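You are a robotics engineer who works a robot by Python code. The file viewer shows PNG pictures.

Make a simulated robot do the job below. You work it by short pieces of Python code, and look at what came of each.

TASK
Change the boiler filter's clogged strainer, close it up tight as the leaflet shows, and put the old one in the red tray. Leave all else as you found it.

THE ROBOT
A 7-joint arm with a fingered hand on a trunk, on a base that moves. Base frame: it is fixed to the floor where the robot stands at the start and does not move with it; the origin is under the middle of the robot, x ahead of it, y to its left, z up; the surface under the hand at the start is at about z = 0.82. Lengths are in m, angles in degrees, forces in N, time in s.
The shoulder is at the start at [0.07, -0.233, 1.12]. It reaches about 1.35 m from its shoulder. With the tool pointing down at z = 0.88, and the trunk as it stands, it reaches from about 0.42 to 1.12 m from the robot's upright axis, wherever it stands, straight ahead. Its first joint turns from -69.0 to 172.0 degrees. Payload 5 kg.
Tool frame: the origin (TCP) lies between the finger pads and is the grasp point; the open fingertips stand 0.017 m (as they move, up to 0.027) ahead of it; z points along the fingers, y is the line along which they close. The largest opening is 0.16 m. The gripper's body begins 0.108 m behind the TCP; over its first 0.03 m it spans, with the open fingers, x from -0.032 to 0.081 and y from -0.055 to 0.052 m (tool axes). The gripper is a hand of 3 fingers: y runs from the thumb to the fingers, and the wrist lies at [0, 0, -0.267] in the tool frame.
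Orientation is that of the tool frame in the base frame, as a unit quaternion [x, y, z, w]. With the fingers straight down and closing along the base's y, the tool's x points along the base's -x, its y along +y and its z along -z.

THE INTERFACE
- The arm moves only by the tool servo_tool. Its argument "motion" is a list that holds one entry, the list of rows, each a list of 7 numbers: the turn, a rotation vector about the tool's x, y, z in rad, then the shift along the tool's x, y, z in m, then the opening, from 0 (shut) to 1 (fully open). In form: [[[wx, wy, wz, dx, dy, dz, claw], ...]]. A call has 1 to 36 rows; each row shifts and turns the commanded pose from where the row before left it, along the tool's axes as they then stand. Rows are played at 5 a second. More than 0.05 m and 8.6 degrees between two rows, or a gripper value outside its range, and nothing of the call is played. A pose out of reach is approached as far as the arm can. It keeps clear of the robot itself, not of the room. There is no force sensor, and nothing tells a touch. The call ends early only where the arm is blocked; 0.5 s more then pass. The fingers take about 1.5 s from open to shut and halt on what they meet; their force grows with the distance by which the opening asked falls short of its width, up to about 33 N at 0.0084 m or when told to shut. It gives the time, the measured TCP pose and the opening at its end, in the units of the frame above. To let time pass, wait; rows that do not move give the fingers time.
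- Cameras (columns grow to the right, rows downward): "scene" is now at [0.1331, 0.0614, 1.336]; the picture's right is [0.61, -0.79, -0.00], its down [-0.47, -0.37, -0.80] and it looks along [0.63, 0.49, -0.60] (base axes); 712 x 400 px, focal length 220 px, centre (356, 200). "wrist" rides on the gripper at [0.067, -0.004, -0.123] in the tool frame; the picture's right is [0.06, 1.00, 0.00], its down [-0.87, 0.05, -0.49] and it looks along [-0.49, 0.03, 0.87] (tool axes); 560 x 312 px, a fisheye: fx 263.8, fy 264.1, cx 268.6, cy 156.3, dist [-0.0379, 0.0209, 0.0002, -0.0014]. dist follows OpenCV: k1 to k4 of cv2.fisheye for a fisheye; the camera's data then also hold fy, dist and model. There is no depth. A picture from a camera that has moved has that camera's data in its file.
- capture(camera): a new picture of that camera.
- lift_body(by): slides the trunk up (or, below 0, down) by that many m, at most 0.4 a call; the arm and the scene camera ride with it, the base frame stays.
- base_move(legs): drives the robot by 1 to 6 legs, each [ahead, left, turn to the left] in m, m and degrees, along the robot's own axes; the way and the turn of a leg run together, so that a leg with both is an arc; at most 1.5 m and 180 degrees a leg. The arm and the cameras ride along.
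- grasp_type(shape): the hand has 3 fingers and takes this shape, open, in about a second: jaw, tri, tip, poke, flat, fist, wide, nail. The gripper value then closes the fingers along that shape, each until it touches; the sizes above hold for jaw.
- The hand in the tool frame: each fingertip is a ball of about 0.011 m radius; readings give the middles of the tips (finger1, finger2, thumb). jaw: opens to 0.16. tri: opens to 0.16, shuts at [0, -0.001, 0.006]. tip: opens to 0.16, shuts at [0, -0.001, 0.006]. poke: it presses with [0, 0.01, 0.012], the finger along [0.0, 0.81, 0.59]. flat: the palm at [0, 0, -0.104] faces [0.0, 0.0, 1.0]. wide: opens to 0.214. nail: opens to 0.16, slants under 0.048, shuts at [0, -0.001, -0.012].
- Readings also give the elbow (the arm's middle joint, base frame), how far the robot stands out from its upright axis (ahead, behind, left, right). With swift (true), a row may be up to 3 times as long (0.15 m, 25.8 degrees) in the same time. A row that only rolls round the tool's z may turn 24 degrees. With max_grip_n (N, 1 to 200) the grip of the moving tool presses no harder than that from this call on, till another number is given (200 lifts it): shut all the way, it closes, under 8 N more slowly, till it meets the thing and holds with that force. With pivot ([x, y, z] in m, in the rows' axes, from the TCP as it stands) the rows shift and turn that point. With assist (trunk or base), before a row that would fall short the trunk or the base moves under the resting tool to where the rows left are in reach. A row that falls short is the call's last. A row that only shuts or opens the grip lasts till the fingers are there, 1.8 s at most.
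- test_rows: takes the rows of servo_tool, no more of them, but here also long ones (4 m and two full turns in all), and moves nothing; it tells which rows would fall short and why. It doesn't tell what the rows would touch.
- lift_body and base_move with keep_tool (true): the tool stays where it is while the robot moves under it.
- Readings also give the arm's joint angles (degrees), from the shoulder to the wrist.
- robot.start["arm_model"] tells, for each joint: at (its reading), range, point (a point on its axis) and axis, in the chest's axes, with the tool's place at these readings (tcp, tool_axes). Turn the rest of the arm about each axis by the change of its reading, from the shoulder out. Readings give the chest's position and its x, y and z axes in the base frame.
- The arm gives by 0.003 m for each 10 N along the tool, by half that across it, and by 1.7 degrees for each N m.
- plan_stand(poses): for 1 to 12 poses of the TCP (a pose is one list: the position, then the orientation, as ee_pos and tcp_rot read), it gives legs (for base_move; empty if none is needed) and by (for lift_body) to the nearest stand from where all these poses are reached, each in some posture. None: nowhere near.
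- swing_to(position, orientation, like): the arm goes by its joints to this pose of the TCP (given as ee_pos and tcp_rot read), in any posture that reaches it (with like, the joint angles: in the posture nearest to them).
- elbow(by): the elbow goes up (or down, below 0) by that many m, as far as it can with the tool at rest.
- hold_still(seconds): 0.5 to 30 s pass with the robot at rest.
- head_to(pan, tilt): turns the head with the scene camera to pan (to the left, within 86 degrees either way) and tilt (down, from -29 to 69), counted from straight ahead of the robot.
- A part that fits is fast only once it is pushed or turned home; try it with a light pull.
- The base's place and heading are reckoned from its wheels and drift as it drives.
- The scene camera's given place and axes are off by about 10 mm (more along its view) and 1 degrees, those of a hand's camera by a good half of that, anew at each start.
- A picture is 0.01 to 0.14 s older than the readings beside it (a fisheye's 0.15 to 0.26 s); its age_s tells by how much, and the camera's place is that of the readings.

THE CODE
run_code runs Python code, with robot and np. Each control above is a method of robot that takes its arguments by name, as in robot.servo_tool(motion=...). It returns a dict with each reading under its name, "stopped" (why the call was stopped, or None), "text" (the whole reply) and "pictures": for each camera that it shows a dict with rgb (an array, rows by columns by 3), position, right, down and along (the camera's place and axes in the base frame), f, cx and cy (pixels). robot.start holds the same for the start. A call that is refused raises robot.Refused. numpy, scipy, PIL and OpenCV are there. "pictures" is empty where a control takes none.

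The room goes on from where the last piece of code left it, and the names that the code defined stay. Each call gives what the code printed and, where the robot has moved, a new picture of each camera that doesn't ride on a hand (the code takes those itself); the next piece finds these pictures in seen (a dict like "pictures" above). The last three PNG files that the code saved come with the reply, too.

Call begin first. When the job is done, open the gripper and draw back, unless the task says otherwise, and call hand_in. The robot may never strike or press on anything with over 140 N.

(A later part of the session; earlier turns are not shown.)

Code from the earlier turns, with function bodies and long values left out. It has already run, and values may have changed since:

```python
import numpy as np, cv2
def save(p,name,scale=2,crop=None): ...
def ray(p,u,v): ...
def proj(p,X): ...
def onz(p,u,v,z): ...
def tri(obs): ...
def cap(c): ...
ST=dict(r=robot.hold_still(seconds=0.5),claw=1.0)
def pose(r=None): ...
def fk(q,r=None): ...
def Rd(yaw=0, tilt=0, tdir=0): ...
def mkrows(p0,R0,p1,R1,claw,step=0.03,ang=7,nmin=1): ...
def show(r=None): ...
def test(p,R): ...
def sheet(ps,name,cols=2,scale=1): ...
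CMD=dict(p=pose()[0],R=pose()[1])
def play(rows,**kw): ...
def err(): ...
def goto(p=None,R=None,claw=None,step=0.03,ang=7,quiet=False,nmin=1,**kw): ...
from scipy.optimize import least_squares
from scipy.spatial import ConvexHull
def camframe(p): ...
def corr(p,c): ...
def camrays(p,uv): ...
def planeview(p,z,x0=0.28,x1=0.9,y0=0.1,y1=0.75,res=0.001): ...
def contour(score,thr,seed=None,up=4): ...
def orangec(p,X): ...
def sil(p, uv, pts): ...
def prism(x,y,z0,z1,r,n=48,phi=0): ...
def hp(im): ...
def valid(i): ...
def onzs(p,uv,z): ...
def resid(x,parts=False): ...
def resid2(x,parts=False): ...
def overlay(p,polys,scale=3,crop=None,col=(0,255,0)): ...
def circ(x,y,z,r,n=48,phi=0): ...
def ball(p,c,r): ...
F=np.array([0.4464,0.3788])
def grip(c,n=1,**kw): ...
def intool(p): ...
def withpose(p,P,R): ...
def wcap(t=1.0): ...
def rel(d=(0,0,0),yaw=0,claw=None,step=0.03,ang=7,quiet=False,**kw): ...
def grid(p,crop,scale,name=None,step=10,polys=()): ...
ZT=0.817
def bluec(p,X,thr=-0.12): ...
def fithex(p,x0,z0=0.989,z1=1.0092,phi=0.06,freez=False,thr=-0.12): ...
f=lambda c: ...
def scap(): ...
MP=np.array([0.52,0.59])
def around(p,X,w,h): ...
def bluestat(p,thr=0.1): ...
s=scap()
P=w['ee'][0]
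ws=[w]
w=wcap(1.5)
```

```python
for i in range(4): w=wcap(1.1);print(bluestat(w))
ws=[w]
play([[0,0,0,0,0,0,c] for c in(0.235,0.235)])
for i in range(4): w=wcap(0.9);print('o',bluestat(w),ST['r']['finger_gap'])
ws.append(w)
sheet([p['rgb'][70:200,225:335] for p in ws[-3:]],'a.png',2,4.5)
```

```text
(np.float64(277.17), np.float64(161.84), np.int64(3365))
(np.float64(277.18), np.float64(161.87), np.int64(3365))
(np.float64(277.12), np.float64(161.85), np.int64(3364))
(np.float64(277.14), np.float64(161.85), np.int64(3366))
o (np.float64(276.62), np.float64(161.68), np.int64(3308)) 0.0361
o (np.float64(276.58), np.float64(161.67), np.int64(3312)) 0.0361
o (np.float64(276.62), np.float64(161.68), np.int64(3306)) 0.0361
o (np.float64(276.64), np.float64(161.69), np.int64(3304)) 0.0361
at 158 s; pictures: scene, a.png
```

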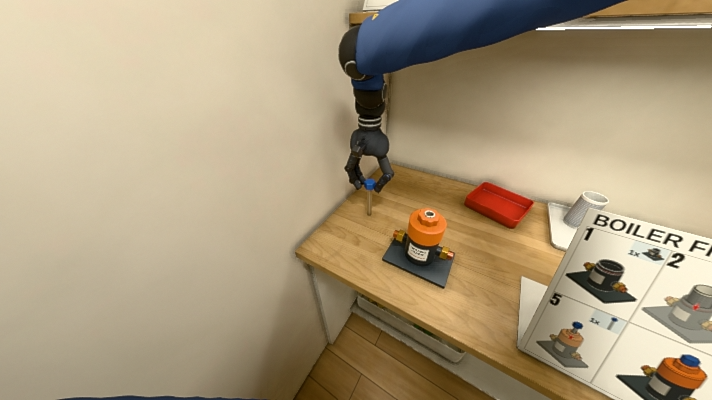

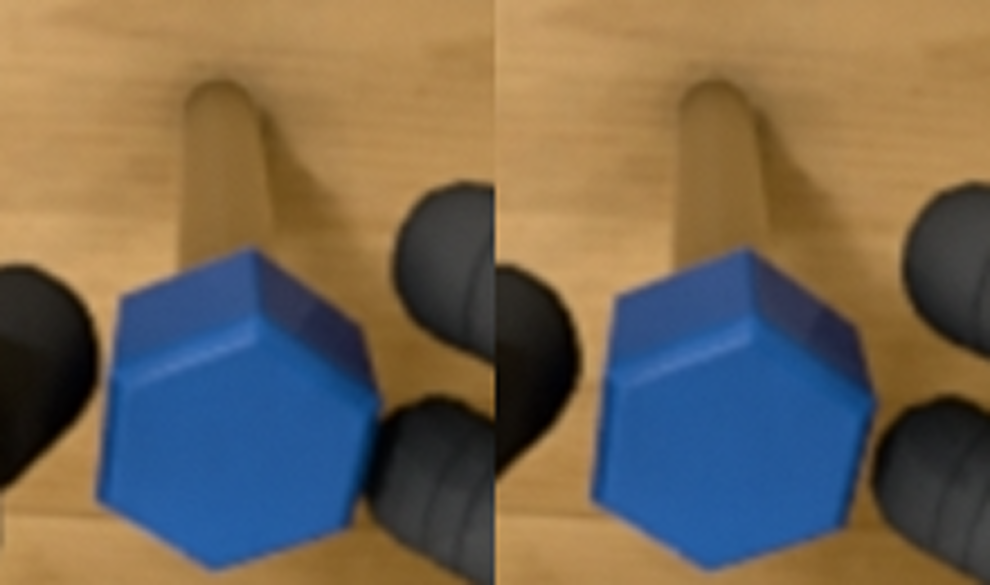

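```python
play([[0,0,0,0,0,0,c] for c in(0.28,0.34,0.4,0.4)]);w=wcap(0.8);WMAG=w
hx=fithex(w,w['ee'][0][:2],0.934,0.9542,0,freez=True,thr=0.0);print(hx)
rel([0,0,0.11],step=0.012)
w=wcap(0.6);print(fithex(w,hx[0][:2],0.934,0.9542,0,thr=0.0))
goto([0.42,0.38,1.07],Rd(3.7),step=0.025)
print(test([0.34,0.375,0.94],Rd(3.7,25)))
goto([0.34,0.375,1.05],Rd(3.7,20),claw=0.6)
goto([0.34,0.375,0.95],Rd(3.7,20))
w=wcap();save(np.rot90(w['rgb'],2),'a.png',2.5)
```

```text
(array([ 0.5224,  0.5913, -0.0108,  0.0034]), np.float64(0.2492689345881967))
t 163.3 p [0.5189 0.5931 1.0606] yaw 3.9 z [ 0.0021 -0.0019 -1.    ] gap 0.0627 q [132.5, -14.3, -105.5, 80.5, -70.2, 44.4, 93.2] elb [0.3667, 0.1739, 1.4747]
   err mm [-1.1  3.1 -2.4] deg [-0.11 -0.12  0.2 ]
(array([ 0.524 ,  0.5904, -0.0227,  0.    ]), np.float64(0.2612408371423518))
t 166.4 p [0.4215 0.3813 1.0675] yaw 3.8 z [ 0.0021 -0.0019 -1.    ] gap 0.0627 q [134.0, 9.0, -98.2, 114.1, -69.8, 38.5, 105.2] elb [0.3733, -0.0503, 1.5057]
   err mm [ 1.5  1.3 -2.5] deg [-0.11 -0.12  0.08]
every row is in reach
fingertips at the last pose, as now bent (base frame): [[0.325, 0.416, 0.926], [0.352, 0.418, 0.938], [0.343, 0.331, 0.936]]
t 168.2 p [0.3413 0.3773 1.0469] yaw 3.7 z [ 0.343  -0.0014 -0.9393] gap 0.0954 q [140.3, 4.4, -91.7, 131.4, -69.8, 22.7, 127.1] elb [0.3247, -0.004, 1.5516]
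   err mm [ 1.3  2.3 -3.1] deg [-0.01 -0.06 -0.21]
t 170.1 p [0.3419 0.3777 0.9456] yaw 3.7 z [ 0.343  -0.0014 -0.9393] gap 0.0955 q [133.8, -0.9, -97.5, 135.0, -67.8, 11.3, 132.9] elb [0.3757, 0.0449, 1.5029]
   err mm [ 1.9  2.7 -4.4] deg [-0.01 -0.06 -0.21]
at 171 s; pictures: scene, a.png
```

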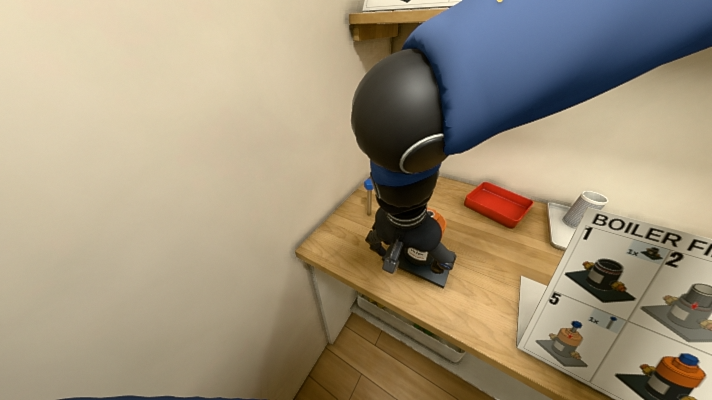

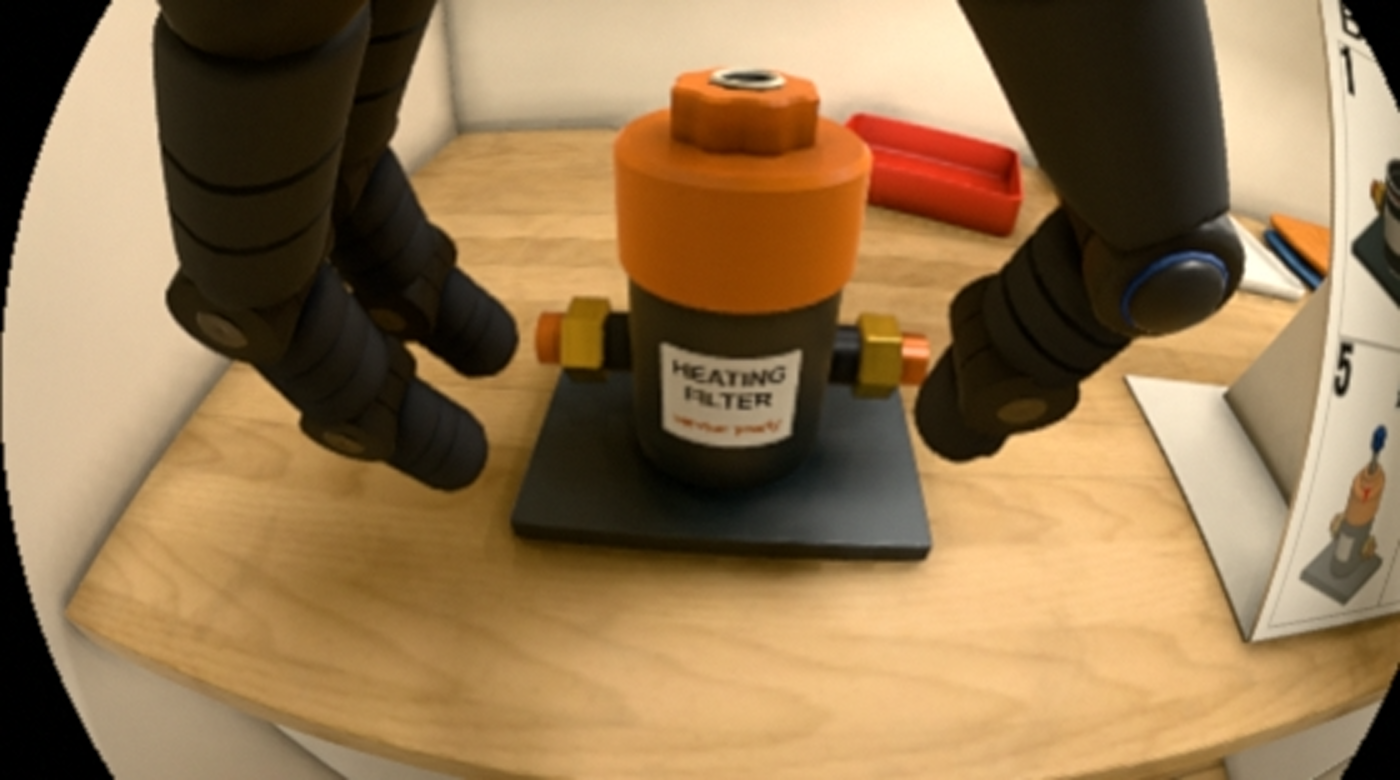

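```python
WREF=w;CREF=(CMD['p'].copy(),CMD['R']);MP=np.array([0.523,0.591])
def orangec(p,X,thr=0.21):
    a=p['rgb'].astype(float);sc=(a[...,0]-a[...,1])/(a[...,0]+a[...,1]+10)
    sc=np.where(a[...,1]<0.22*a[...,0],0,sc)
    return contour(sc,thr,proj(p,X)[0])[::10]
goto([0.34,0.375,1.05],Rd(3.7,20))
goto([*F,1.04],Rd(3.7),claw=0.8)
w=wcap();WTOP=w
def topview(p,c,z,half=0.055,res=0.0002):
    t=np.arange(-half,half,res);X,Y=np.meshgrid(c[0]-t,c[1]-t,indexing='ij')
    uv=proj(p,np.c_[X.ravel(),Y.ravel(),np.full(X.size,z)]).reshape(*X.shape,2).astype(np.float32)
    return cv2.remap(p['rgb'],uv[...,0],uv[...,1],cv2.INTER_CUBIC)
save(topview(w,F,0.985),'a.png',1.5)
grid(WREF,(200,100,340,300),6,'b.png',polys=[circ(*F,0.9212,0.0438),circ(*F,0.963,0.0438),circ(*F,0.985,0.025),circ(*F,0.989,0.011)])
robot.head_to(pan=22,tilt=36)
```

```text
t 172.4 p [0.3407 0.3745 1.0456] yaw 3.9 z [ 0.343  -0.001  -0.9393] gap 0.0955 q [140.0, 4.7, -91.5, 131.9, -69.9, 22.5, 127.3] elb [0.3252, -0.0097, 1.5528]
   err mm [ 0.7 -0.5 -4.4] deg [-0.03 -0.06 -0.1 ]
t 173.7 p [0.4461 0.38   1.035 ] yaw 3.8 z [-0.002  -0.0001 -1.    ] gap 0.1278 q [131.7, 8.6, -101.3, 113.1, -68.3, 35.9, 103.5] elb [0.3911, -0.0476, 1.4837]
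   err mm [-0.3  1.2 -5. ] deg [-0.    0.11  0.08]
at 176 s; pictures: scene, a.png, b.png
```

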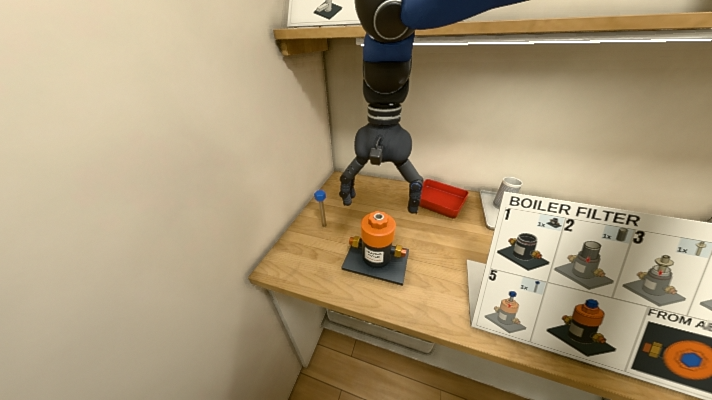

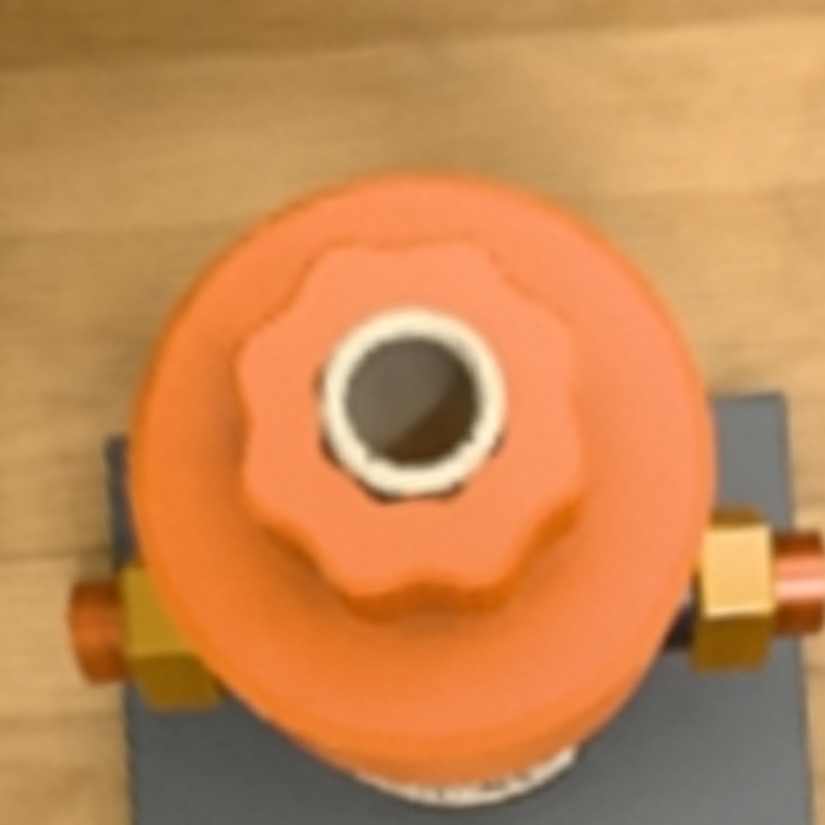

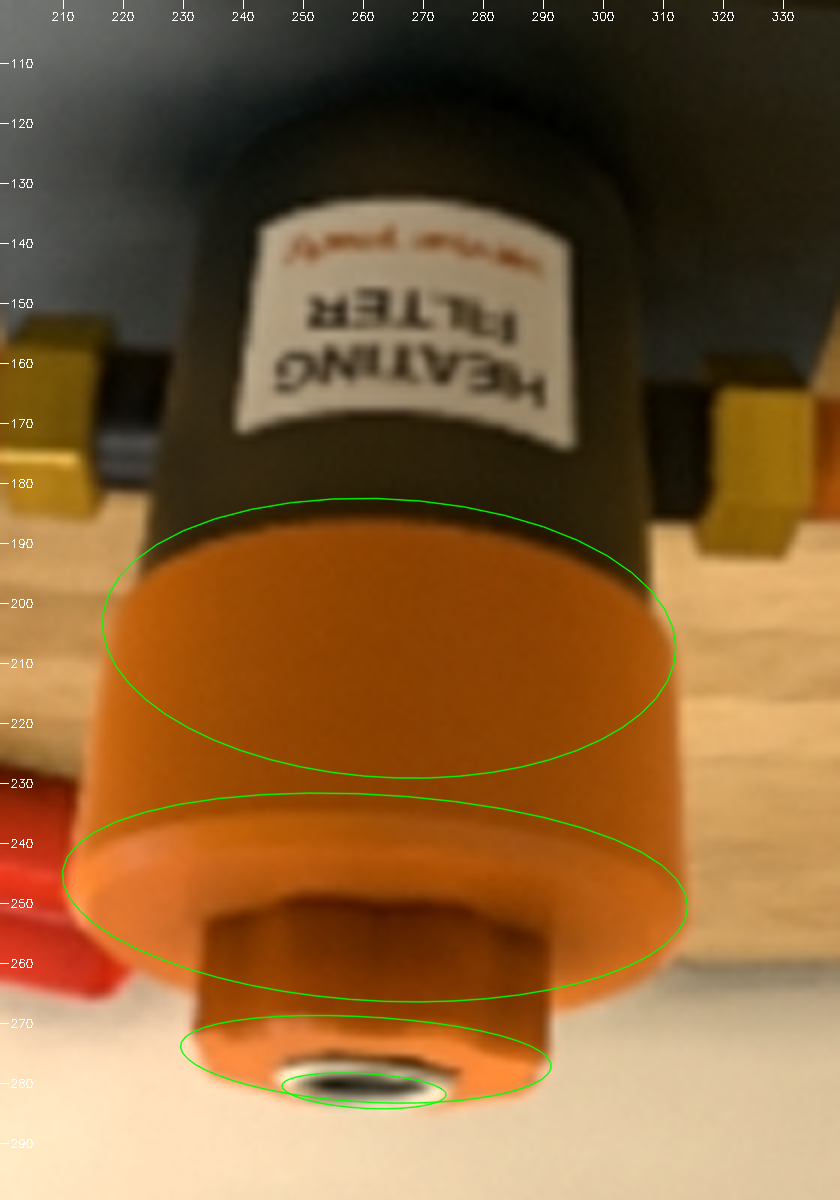

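```python
def sync():
    CMD['p'],CMD['R']=pose()
def go(p,R=None,claw=None,**kw):
    sync();return goto(p,R,claw,**kw)
def ringfit(p,c,z,r=0.0122):
    a=p['rgb'].astype(float);sc=a[...,2]/(a[...,0]+5)
    m=np.zeros(sc.shape,np.uint8);cv2.fillPoly(m,[proj(p,circ(*c,z,r+0.007)).astype(np.int32)],1)
    sc=np.where((m>0)&(a[...,0]>120),sc,0)
    cs=contour(sc,0.58)
    cs=cs[ConvexHull(cs).vertices]
    X=onzs(p,cs,z)[:,:2]
    s=least_squares(lambda x:(np.hypot(*(X-x[:2]).T)-x[2])*1000,[*c,r],loss='soft_l1',f_scale=0.2,x_scale=0.001);return s.x
print(ringfit(WTOP,F,0.989))
go([*F,1.04],Rd(-45),0.8)
go([*F,0.99],Rd(-45),0.8,step=0.015)
w=wcap();c=ringfit(w,F,0.989);print(c,w['ee'][0])
rel([*(c[:2]-w['ee'][0][:2]),0.952-w['ee'][0][2]],step=0.012)
w=wcap();c=ringfit(w,F,0.989);print(c,w['ee'][0]);show()
grid(w,(100,0,460,312),3,'a.png',20,polys=[circ(*c[:2],0.989,c[2]),circ(*c[:2],0.966,0.0438)])
```

```text
[0.4463 0.3785 0.012 ]
t 178.0 p [0.4455 0.38   1.0409] yaw -45.0 z [-0.0008 -0.0018 -1.    ] gap 0.1278 q [131.0, 8.8, -99.7, 112.9, -70.2, 35.7, 152.1] elb [0.3951, -0.0488, 1.4844]
   err mm [-0.9  1.2  0.9] deg [-0.11  0.04 -0.03]
t 179.8 p [0.4451 0.3784 0.9906] yaw -44.9 z [-0.0008 -0.0018 -1.    ] gap 0.1278 q [127.7, 8.4, -101.3, 115.2, -68.3, 31.1, 154.1] elb [0.4178, -0.0422, 1.4565]
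   err mm [-1.3 -0.4  0.6] deg [-0.11  0.04  0.08]
[0.4463 0.3797 0.0119] [0.4449 0.3784 0.9919]
t 182.0 p [0.4465 0.3795 0.9492] yaw -44.9 z [-0.0008 -0.0018 -1.    ] gap 0.1278 q [125.0, 7.6, -103.2, 116.2, -66.9, 27.3, 155.2] elb [0.4296, -0.0388, 1.4334]
   err mm [-1.3 -0.6 -0.9] deg [-0.11  0.04  0.08]
[0.446  0.3805 0.0115] [0.4465 0.3798 0.9496]
t 183.0 p [0.4465 0.3798 0.9496] yaw -44.9 z [-0.0008 -0.0018 -1.    ] gap 0.1278 q [125.0, 7.6, -103.2, 116.2, -66.9, 27.3, 155.2] elb [0.4331, -0.0365, 1.4351]
at 183 s; pictures: scene, a.png
```

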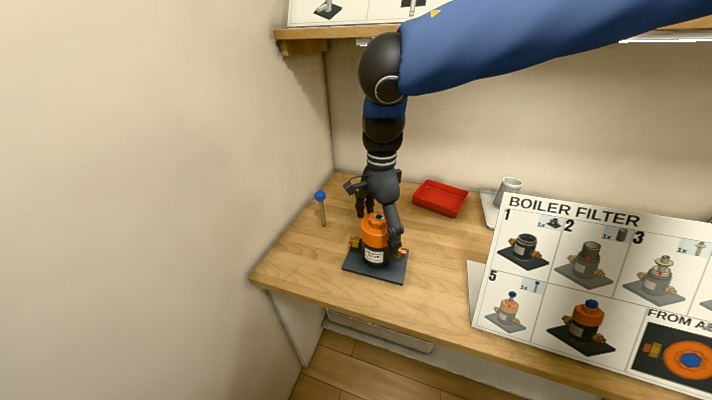

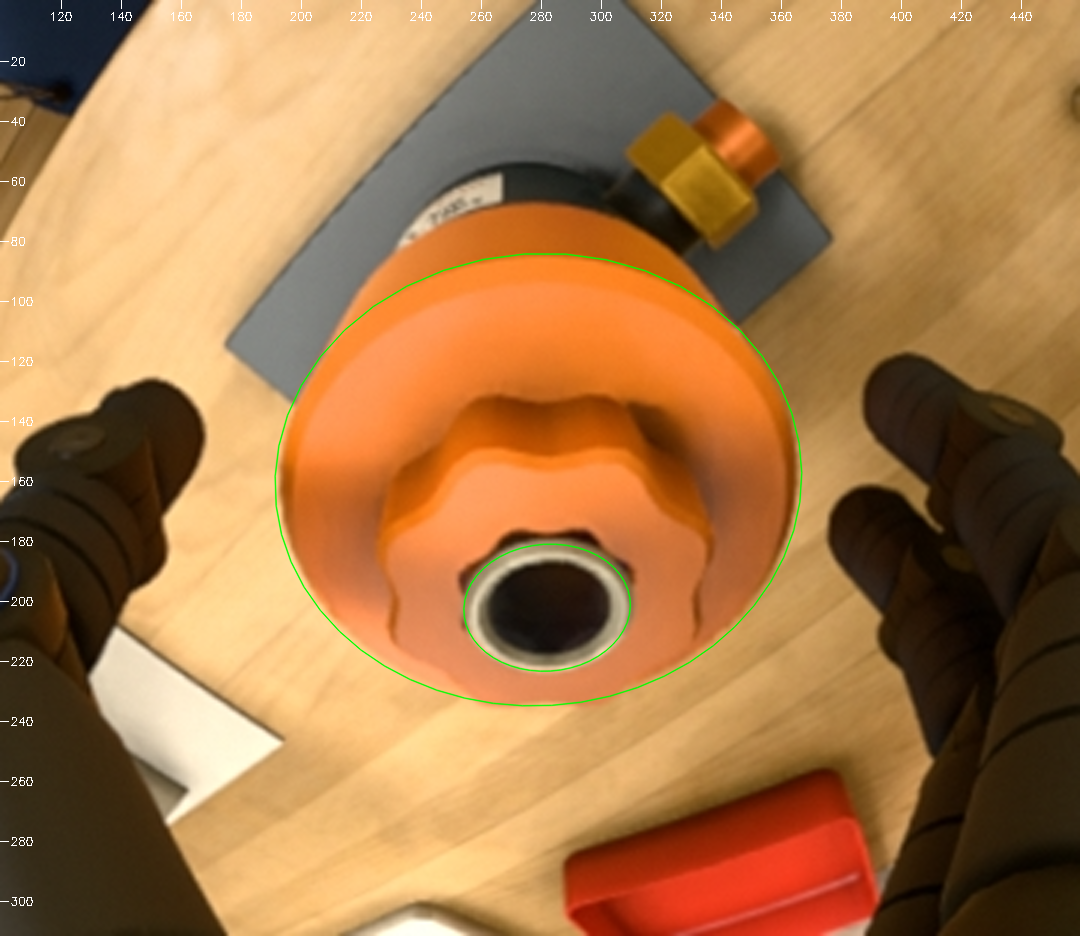

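```python
grip(0,2,max_grip_n=30);w0=wcap();show();print(ST['r']['fingertips']);s0=scap()
sync()
rel(yaw=25,ang=4);w1=wcap();show();s1=scap()
sheet([p['rgb'][0:280,130:430] for p in(w0,w1)],'a.png',2,2.5)
cr=around(s1,[*F,0.9],50,50)
sheet([p['rgb'][cr[1]:cr[3],cr[0]:cr[2]] for p in(s0,s1)],'b.png',2,6)
```

```text
t 187.1 p [0.4465 0.3799 0.9491] yaw -45.2 z [ 0.  0. -1.] gap 0.0761 q [125.0, 7.6, -103.1, 116.3, -66.8, 27.1, 155.3] elb [0.4313, -0.0363, 1.437]
[[0.0152, 0.0464, 0.0063], [-0.0146, 0.049, 0.0069], [0.0005, -0.0508, 0.0054]]
t 188.8 p [0.4466 0.38   0.9493] yaw -20.3 z [-0.0036  0.0027 -1.    ] gap 0.0761 q [126.4, 7.4, -104.7, 116.3, -64.7, 27.9, 130.9] elb [0.4251, -0.0347, 1.4436]
   err mm [0.1 0.1 0.2] deg [ 0.15  0.21 -0.1 ]
t 189.9 p [0.4467 0.3793 0.9509] yaw -20.1 z [-0.0043 -0.0013 -1.    ] gap 0.0761 q [126.4, 7.3, -104.7, 116.2, -64.7, 28.0, 130.8] elb [0.4214, -0.0364, 1.4457]
at 190 s; pictures: scene, a.png, b.png
```

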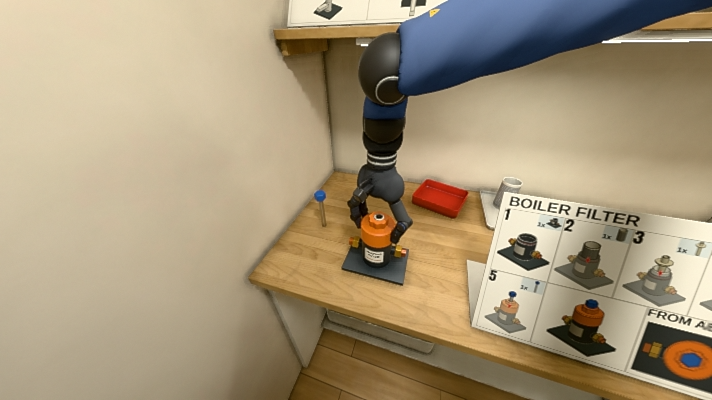

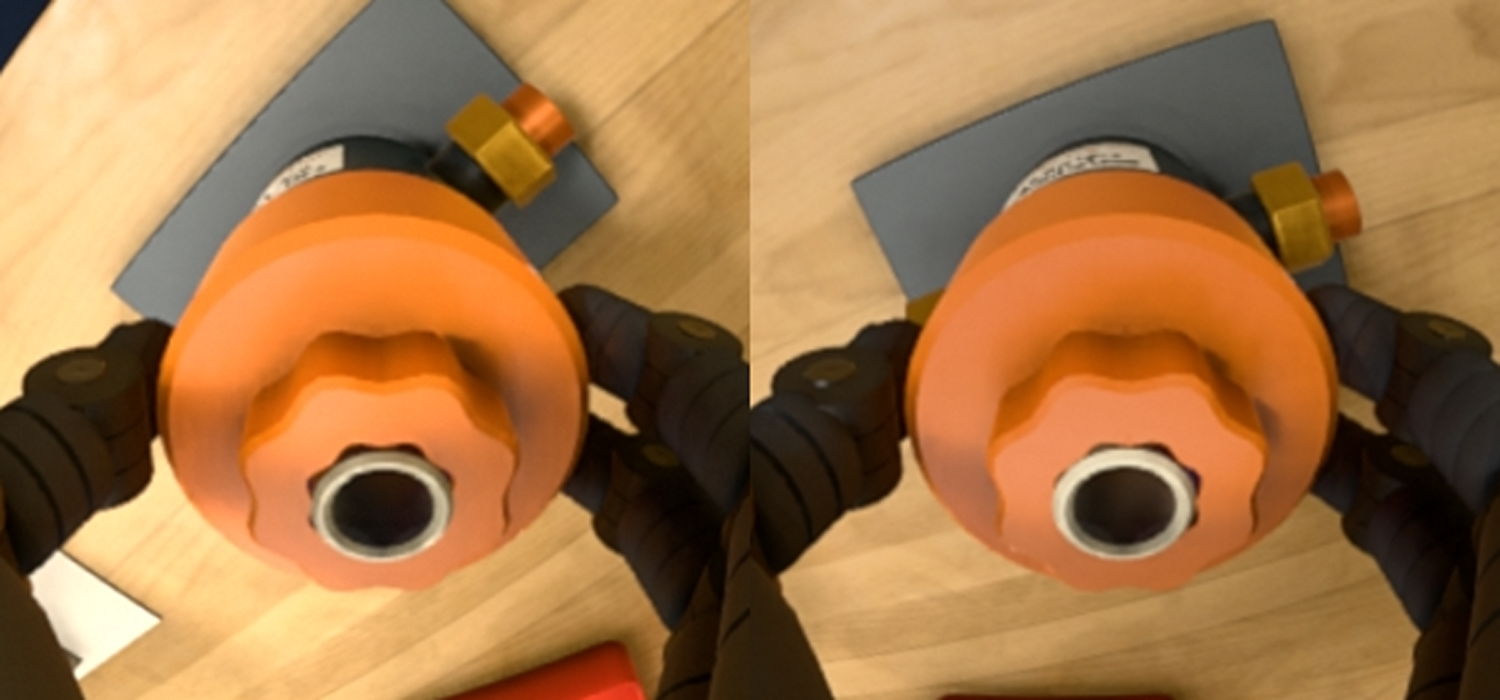

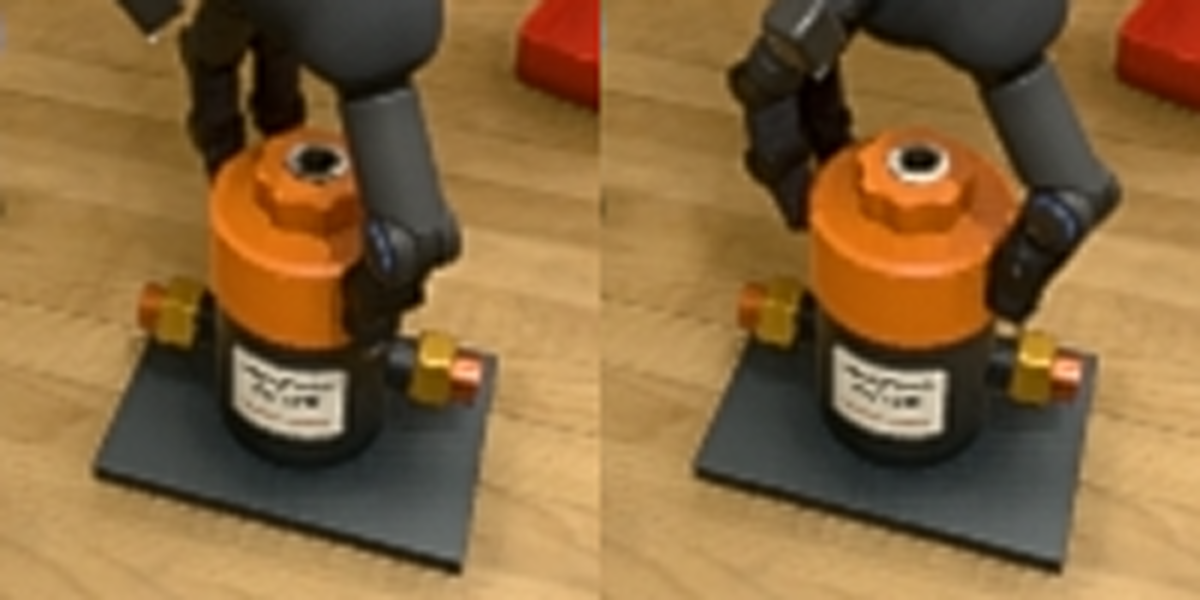

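```python
ws=[]
for i in range(4):
    rel([0,0,0.0005],yaw=50,ang=6);w=wcap(0.6);ws.append(w);print('  ring',ringfit(w,F,0.989),w['raw']['position'][2])
sheet([p['rgb'][40:280,160:400] for p in ws],'a.png',2,2.5)
s=scap();grid(s,around(s,[*F,0.9],50,50),6,'b.png')
```

```text
t 192.2 p [0.4466 0.379  0.9513] yaw 30.0 z [ 0.  0. -1.] gap 0.076 q [130.1, 6.4, -108.6, 116.6, -59.4, 29.4, 81.7] elb [0.4033, -0.0269, 1.4749]
   err mm [ 0.1 -0.9  1.7] deg [0.  0.  0.2]
  ring [0.4464 0.3777 0.0118] 1.072
t 195.1 p [0.4476 0.3783 0.9504] yaw 80.3 z [ 0.  0. -1.] gap 0.076 q [134.1, 4.9, -113.2, 117.0, -53.0, 30.8, 33.0] elb [0.3812, -0.0137, 1.4995]
   err mm [ 1.1 -1.6  0.3] deg [0.   0.   0.45]
  ring [0.4475 0.3757 0.0116] 1.0724
t 197.8 p [0.4478 0.3785 0.9509] yaw 130.1 z [-0.0025 -0.0054 -1.    ] gap 0.0756 q [137.8, 3.3, -117.2, 117.2, -47.2, 32.4, -15.3] elb [0.3559, 0.001, 1.5265]
   err mm [ 1.3 -1.4  0.3] deg [-0.31  0.15  0.28]
  ring [0.449  0.3766 0.0114] 1.0738
t 200.7 p [0.4475 0.3798 0.9519] yaw -179.7 z [ 0.002 -0.002 -1.   ] gap 0.0758 q [142.3, 1.0, -122.2, 117.7, -39.5, 33.6, -63.6] elb [0.326, 0.0234, 1.55]
   err mm [ 1.  -0.1  0.8] deg [-0.11 -0.11  0.52]
  ring [0.4486 0.379  0.0117] 1.0733
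at 201 s; pictures: scene, a.png, b.png
```

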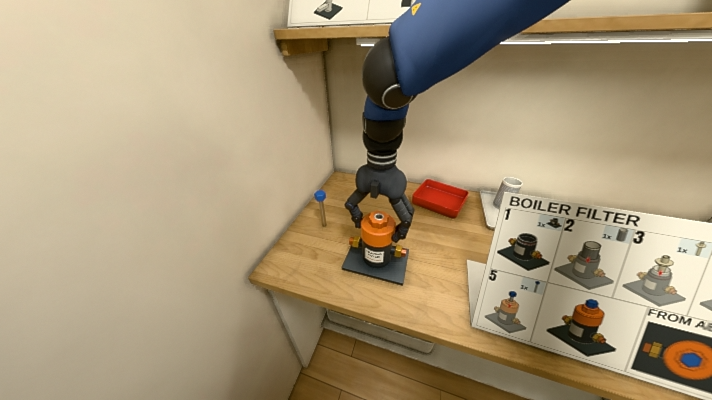

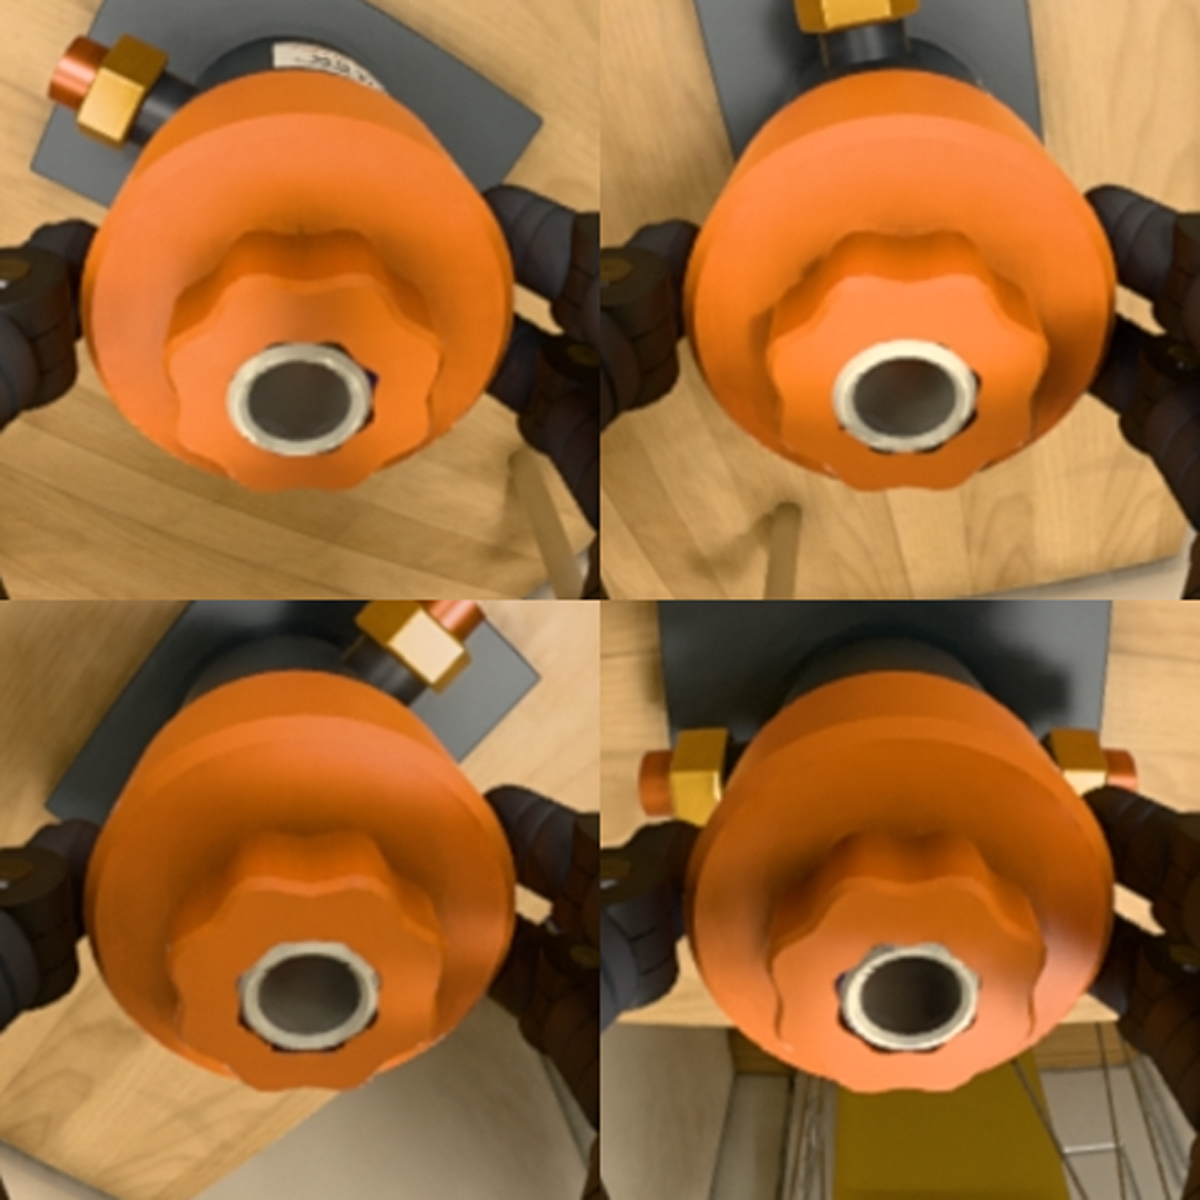

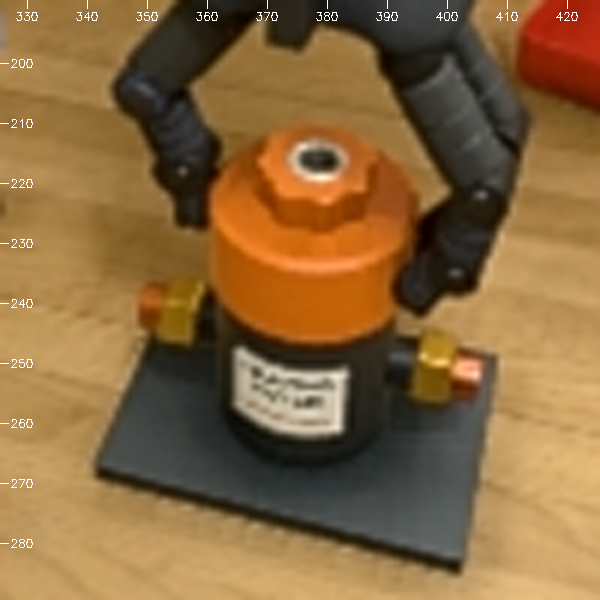

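```python
TURN=225
w0=ws[-1]
rel([0,0,0.003],step=0.001);w1=wcap(0.6);print(w0['raw']['position'],w1['raw']['position'],ringfit(w1,F,0.989));s1=scap()
rel([0,0,-0.003],step=0.001);w2=wcap(0.6)
sheet([p['rgb'][0:280,160:400] for p in(w0,w1,w2)],'a.png',3,2.2)
cr=around(s1,[*F,0.9],50,50)
sheet([p['rgb'][cr[1]:cr[3],cr[0]:cr[2]] for p in(s,s1)],'b.png',2,6)
```

```text
t 202.1 p [0.4475 0.3797 0.9522] yaw -179.7 z [ 0.    -0.002 -1.   ] gap 0.0758 q [142.3, 1.1, -122.1, 117.7, -39.5, 33.6, -63.6] elb [0.3261, 0.0226, 1.5538]
   err mm [ 1.  -0.2 -1.9] deg [-0.11  0.    0.52]
[0.5134 0.3841 1.0733] [0.5135 0.384  1.0737] [0.4487 0.3789 0.0116]
t 203.7 p [0.4476 0.3798 0.9519] yaw -179.7 z [ 0.002 -0.002 -1.   ] gap 0.0758 q [142.3, 1.1, -122.1, 117.7, -39.6, 33.5, -63.5] elb [0.3261, 0.0226, 1.5538]
   err mm [ 1.1 -0.1  0.8] deg [-0.11 -0.11  0.52]
at 204 s; pictures: scene, a.png, b.png
```

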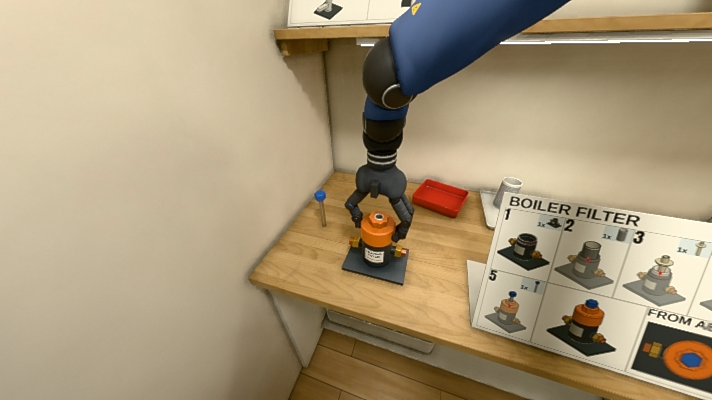

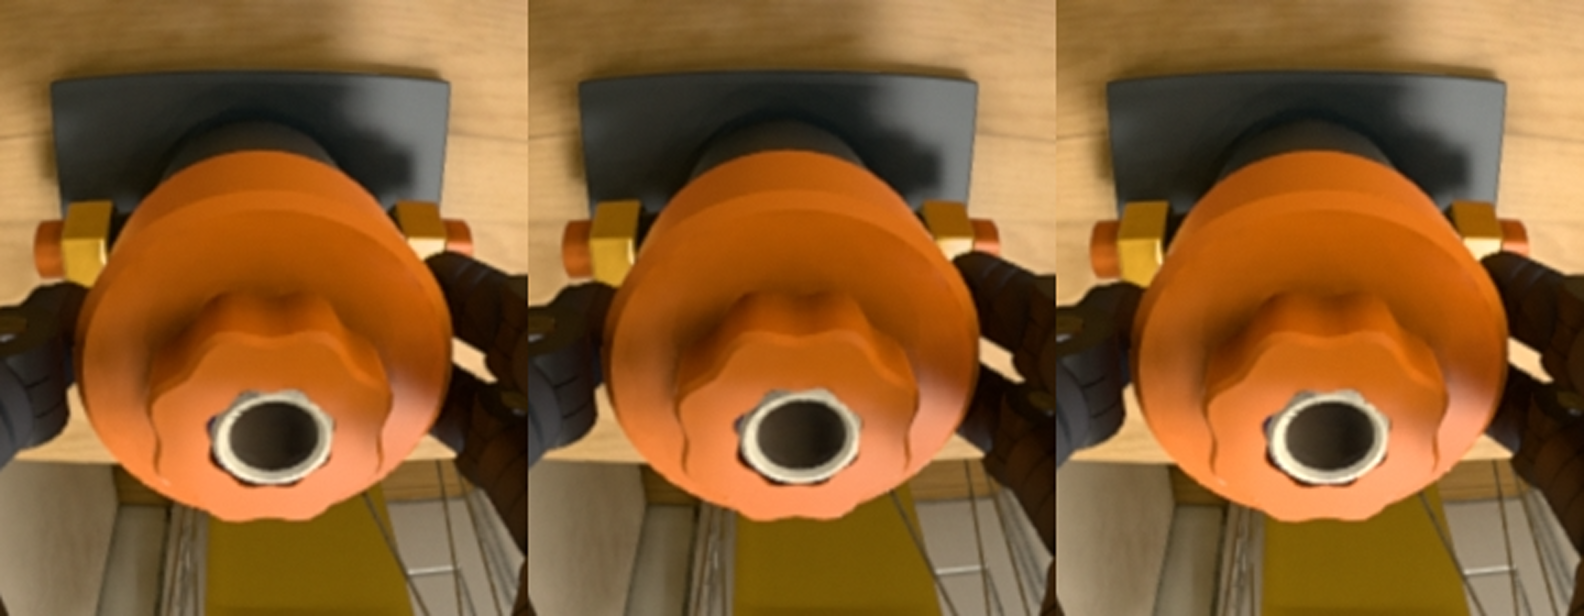

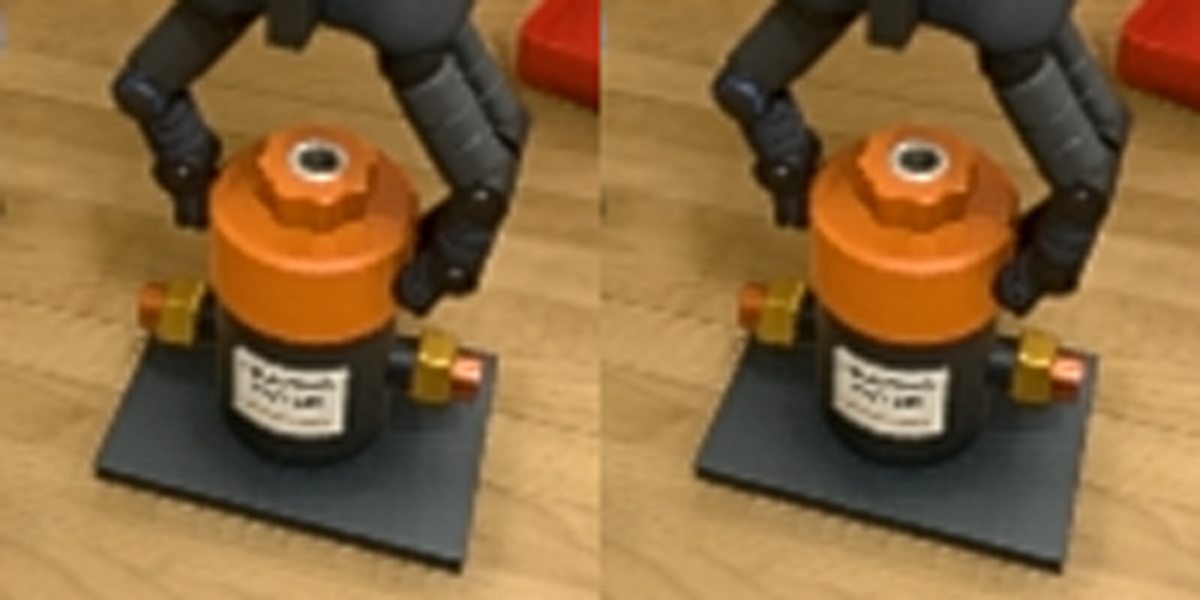

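```python
def yawof(R=None):
    R=R or pose()[1];x=R.apply([-1,0,0]);return np.degrees(np.arctan2(x[1],x[0]))
def spin(a,dz=0,ang=12,claw=None):
    n=int(np.ceil(abs(a)/ang));c=ST['claw'] if claw is None else claw
    return play([[0,0,float(-np.radians(a)/n),0,0,float(-dz/n),float(c)]]*n)
grip(0.72,1);spin(-225,ang=15);show()
go([*F,0.952],Rd(-45));w=wcap();c=ringfit(w,F,0.989);print(c,w['ee'][0])
rel([*(c[:2]-w['ee'][0][:2]),0]);
grip(0,2,max_grip_n=30);w0=wcap(0.5);sync();z0=w0['ee'][0][2]
rel([0,0,0.002],quiet=True)
ws=[]
for i in range(5):
    spin(45,0.0005,6);TURN+=45;w=wcap(0.6);ws.append(w);print(TURN,'dz',round(w['ee'][0][2]-z0,4),round(w['raw']['position'][2]-w0['raw']['position'][2],4),'cmd',round(CMD['p'][2]-z0,4),round(yawof(),1))
sheet([p['rgb'][40:280,160:400] for p in [w0]+ws],'a.png',3,2)
```

```text
t 209.4 p [0.4463 0.3807 0.9559] yaw -45.3 z [-0.0018  0.0008 -1.    ] gap 0.1138 q [125.1, 7.7, -102.8, 115.9, -67.2, 27.6, 155.1] elb [0.4301, -0.0403, 1.4379]
t 209.9 p [0.4479 0.3785 0.9506] yaw -44.4 z [ 0.0022 -0.0052 -1.    ] gap 0.1138 q [125.0, 7.6, -103.2, 116.0, -67.3, 27.3, 154.4] elb [0.429, -0.0356, 1.435]
   err mm [ 1.5 -0.3 -1.4] deg [-0.3  -0.12  0.59]
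[0.4458 0.38   0.0115] [0.4479 0.3787 0.9509]
t 211.4 p [0.4458 0.3785 0.952 ] yaw -44.4 z [ 0.0022 -0.0052 -1.    ] gap 0.1138 q [125.0, 7.4, -103.0, 116.1, -67.3, 27.3, 154.7] elb [0.4326, -0.0359, 1.4336]
   err mm [ 1.5 -1.6  0. ] deg [-0.3  -0.12  0.59]
270 dz 0.0009 0.0013 cmd 0.0025 0.5
315 dz 0.0012 0.0028 cmd 0.003 45.3
360 dz 0.0016 0.0026 cmd 0.0035 90.5
405 dz 0.0027 0.0043 cmd 0.004 135.4
450 dz 0.0031 0.0031 cmd 0.0045 -179.8
at 227 s; pictures: scene, a.png
```

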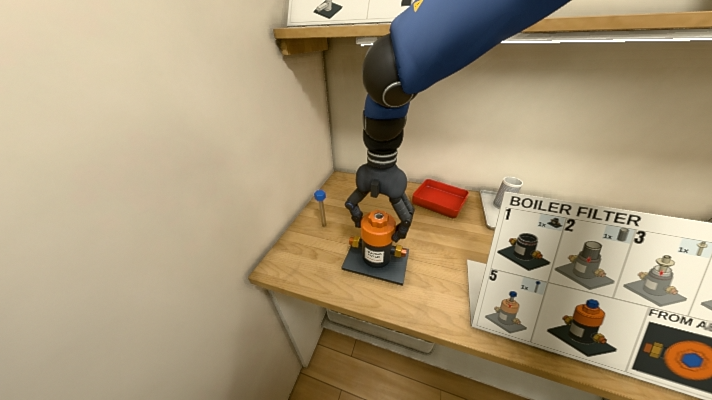

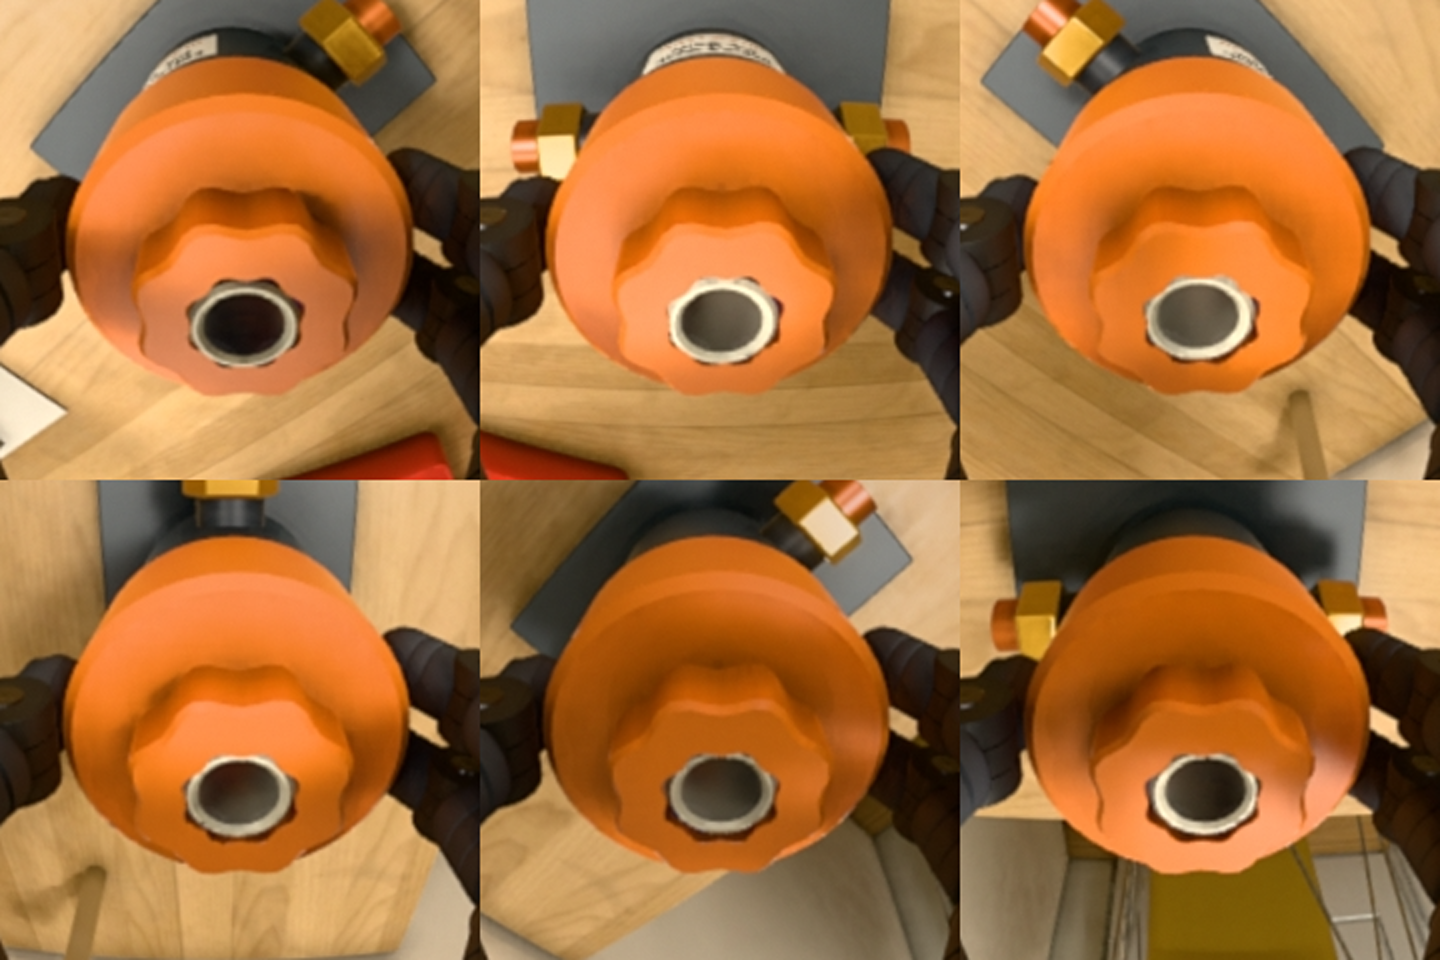

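```python
w0=ws[-1]
rel([0,0,0.002],step=0.001);w1=wcap(0.6);print(w0['ee'][0],w1['ee'][0],w0['raw']['position'],w1['raw']['position'])
sheet([p['rgb'][0:280,160:400] for p in(w0,w1)],'a.png',2,2.2)
```

```text
t 227.8 p [0.4466 0.3789 0.955 ] yaw -179.8 z [ 0.002 -0.002 -1.   ] gap 0.0763 q [142.1, 1.5, -121.4, 117.8, -40.4, 33.6, -63.5] elb [0.3289, 0.0163, 1.5508]
   err mm [ 0.6  0.2 -3.1] deg [ 0.18  0.01 -0.1 ]
[0.4455 0.3781 0.9547] [0.4466 0.3789 0.955 ] [0.5136 0.3821 1.0754] [0.5136 0.3823 1.0756]
at 228 s; pictures: scene, a.png
```

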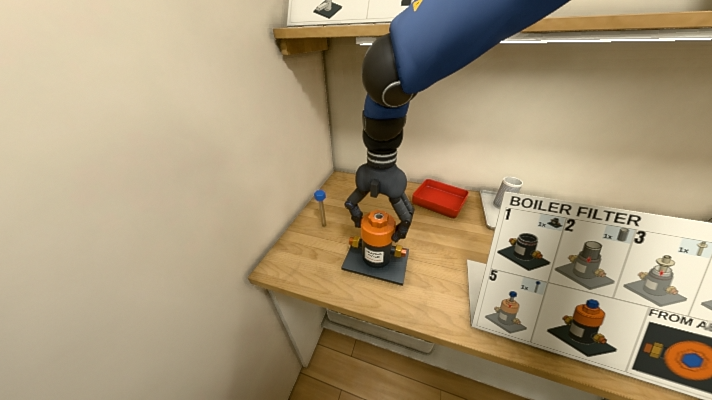

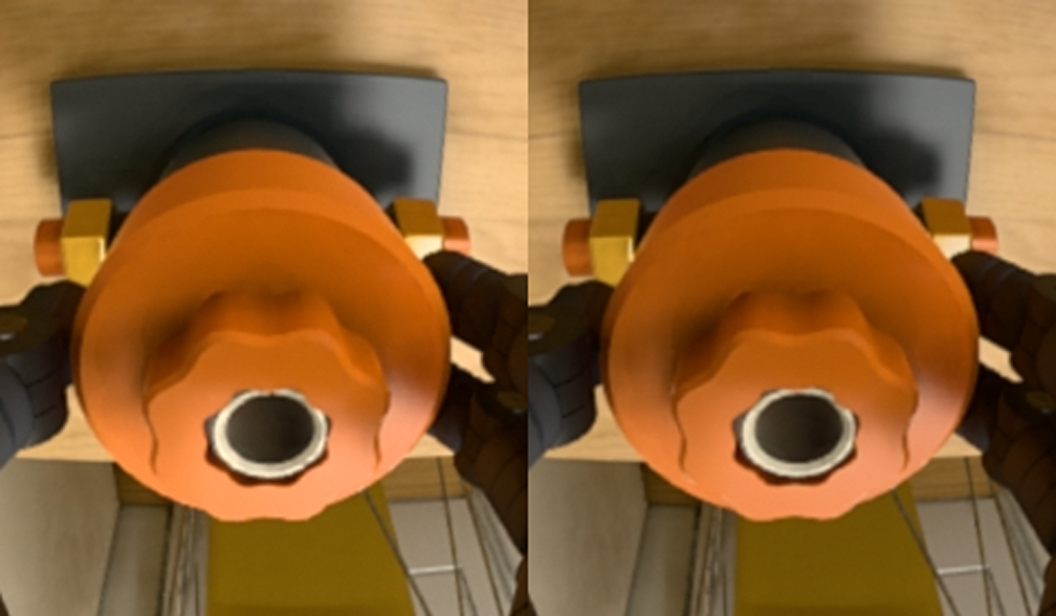

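```python
def fitcap(p,c,dz=0.0):
    cs=orangec(p,[*c,0.95+dz])
    f=lambda x:sil(p,cs,np.r_[prism(x[0],x[1],0.9248+x[2],0.9655+x[2],0.0436),prism(x[0],x[1],0.966+x[2],0.987+x[2],0.0235)])
    s=least_squares(f,[*c,dz],loss='cauchy',f_scale=0.6,x_scale=0.01);return s.x,round(np.median(abs(s.fun)),2)
print('ref',fitcap(WTOP,F),fitcap(WREF,F))
rel([0,0,-0.003],quiet=True);grip(0.72,1);spin(-225,ang=15)
go([*F,0.956],Rd(-45));w=wcap();c=ringfit(w,F,0.989);print(c,w['ee'][0],fitcap(w,F))
grip(0,2,max_grip_n=30);w0=wcap(0.5);sync()
ws=[];FREE=False
for i in range(5):
    spin(45,0.0005,6);TURN+=45;ST['r']=robot.hold_still(seconds=0.5);za=pose()[0][2]
    rel([0,0,0.003],step=0.001,quiet=True);w=wcap(0.6);ws.append(w);zb=w['ee'][0][2]
    print(TURN,'z',za,zb,round(yawof(),1))
    if zb-za>0.002: FREE=True;break
    rel([0,0,-0.003],step=0.001,quiet=True)
sheet([p['rgb'][40:280,160:400] for p in [w0]+ws],'a.png',3,2)
```

```text
ref (array([ 0.4468,  0.3796, -0.0011]), np.float64(0.24)) (array([ 0.4492,  0.3795, -0.0043]), np.float64(2.0))
t 234.5 p [0.447  0.3806 0.9558] yaw -44.9 z [-0.0041 -0.0048 -1.    ] gap 0.1135 q [125.4, 7.5, -103.0, 115.6, -67.3, 28.1, 154.7] elb [0.4297, -0.0339, 1.439]
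   err mm [ 0.6  1.8 -0.2] deg [-0.27  0.24  0.08]
[0.4452 0.3803 0.0109] [0.4468 0.3802 0.9559] (array([0.445 , 0.381 , 0.0028]), np.float64(0.35))
495 z 0.9553 0.9555 0.0
540 z 0.9564 0.9567 44.9
585 z 0.956 0.9562 90.3
630 z 0.9564 0.9577 135.1
675 z 0.9577 0.958 180.0
at 263 s; pictures: scene, a.png
```

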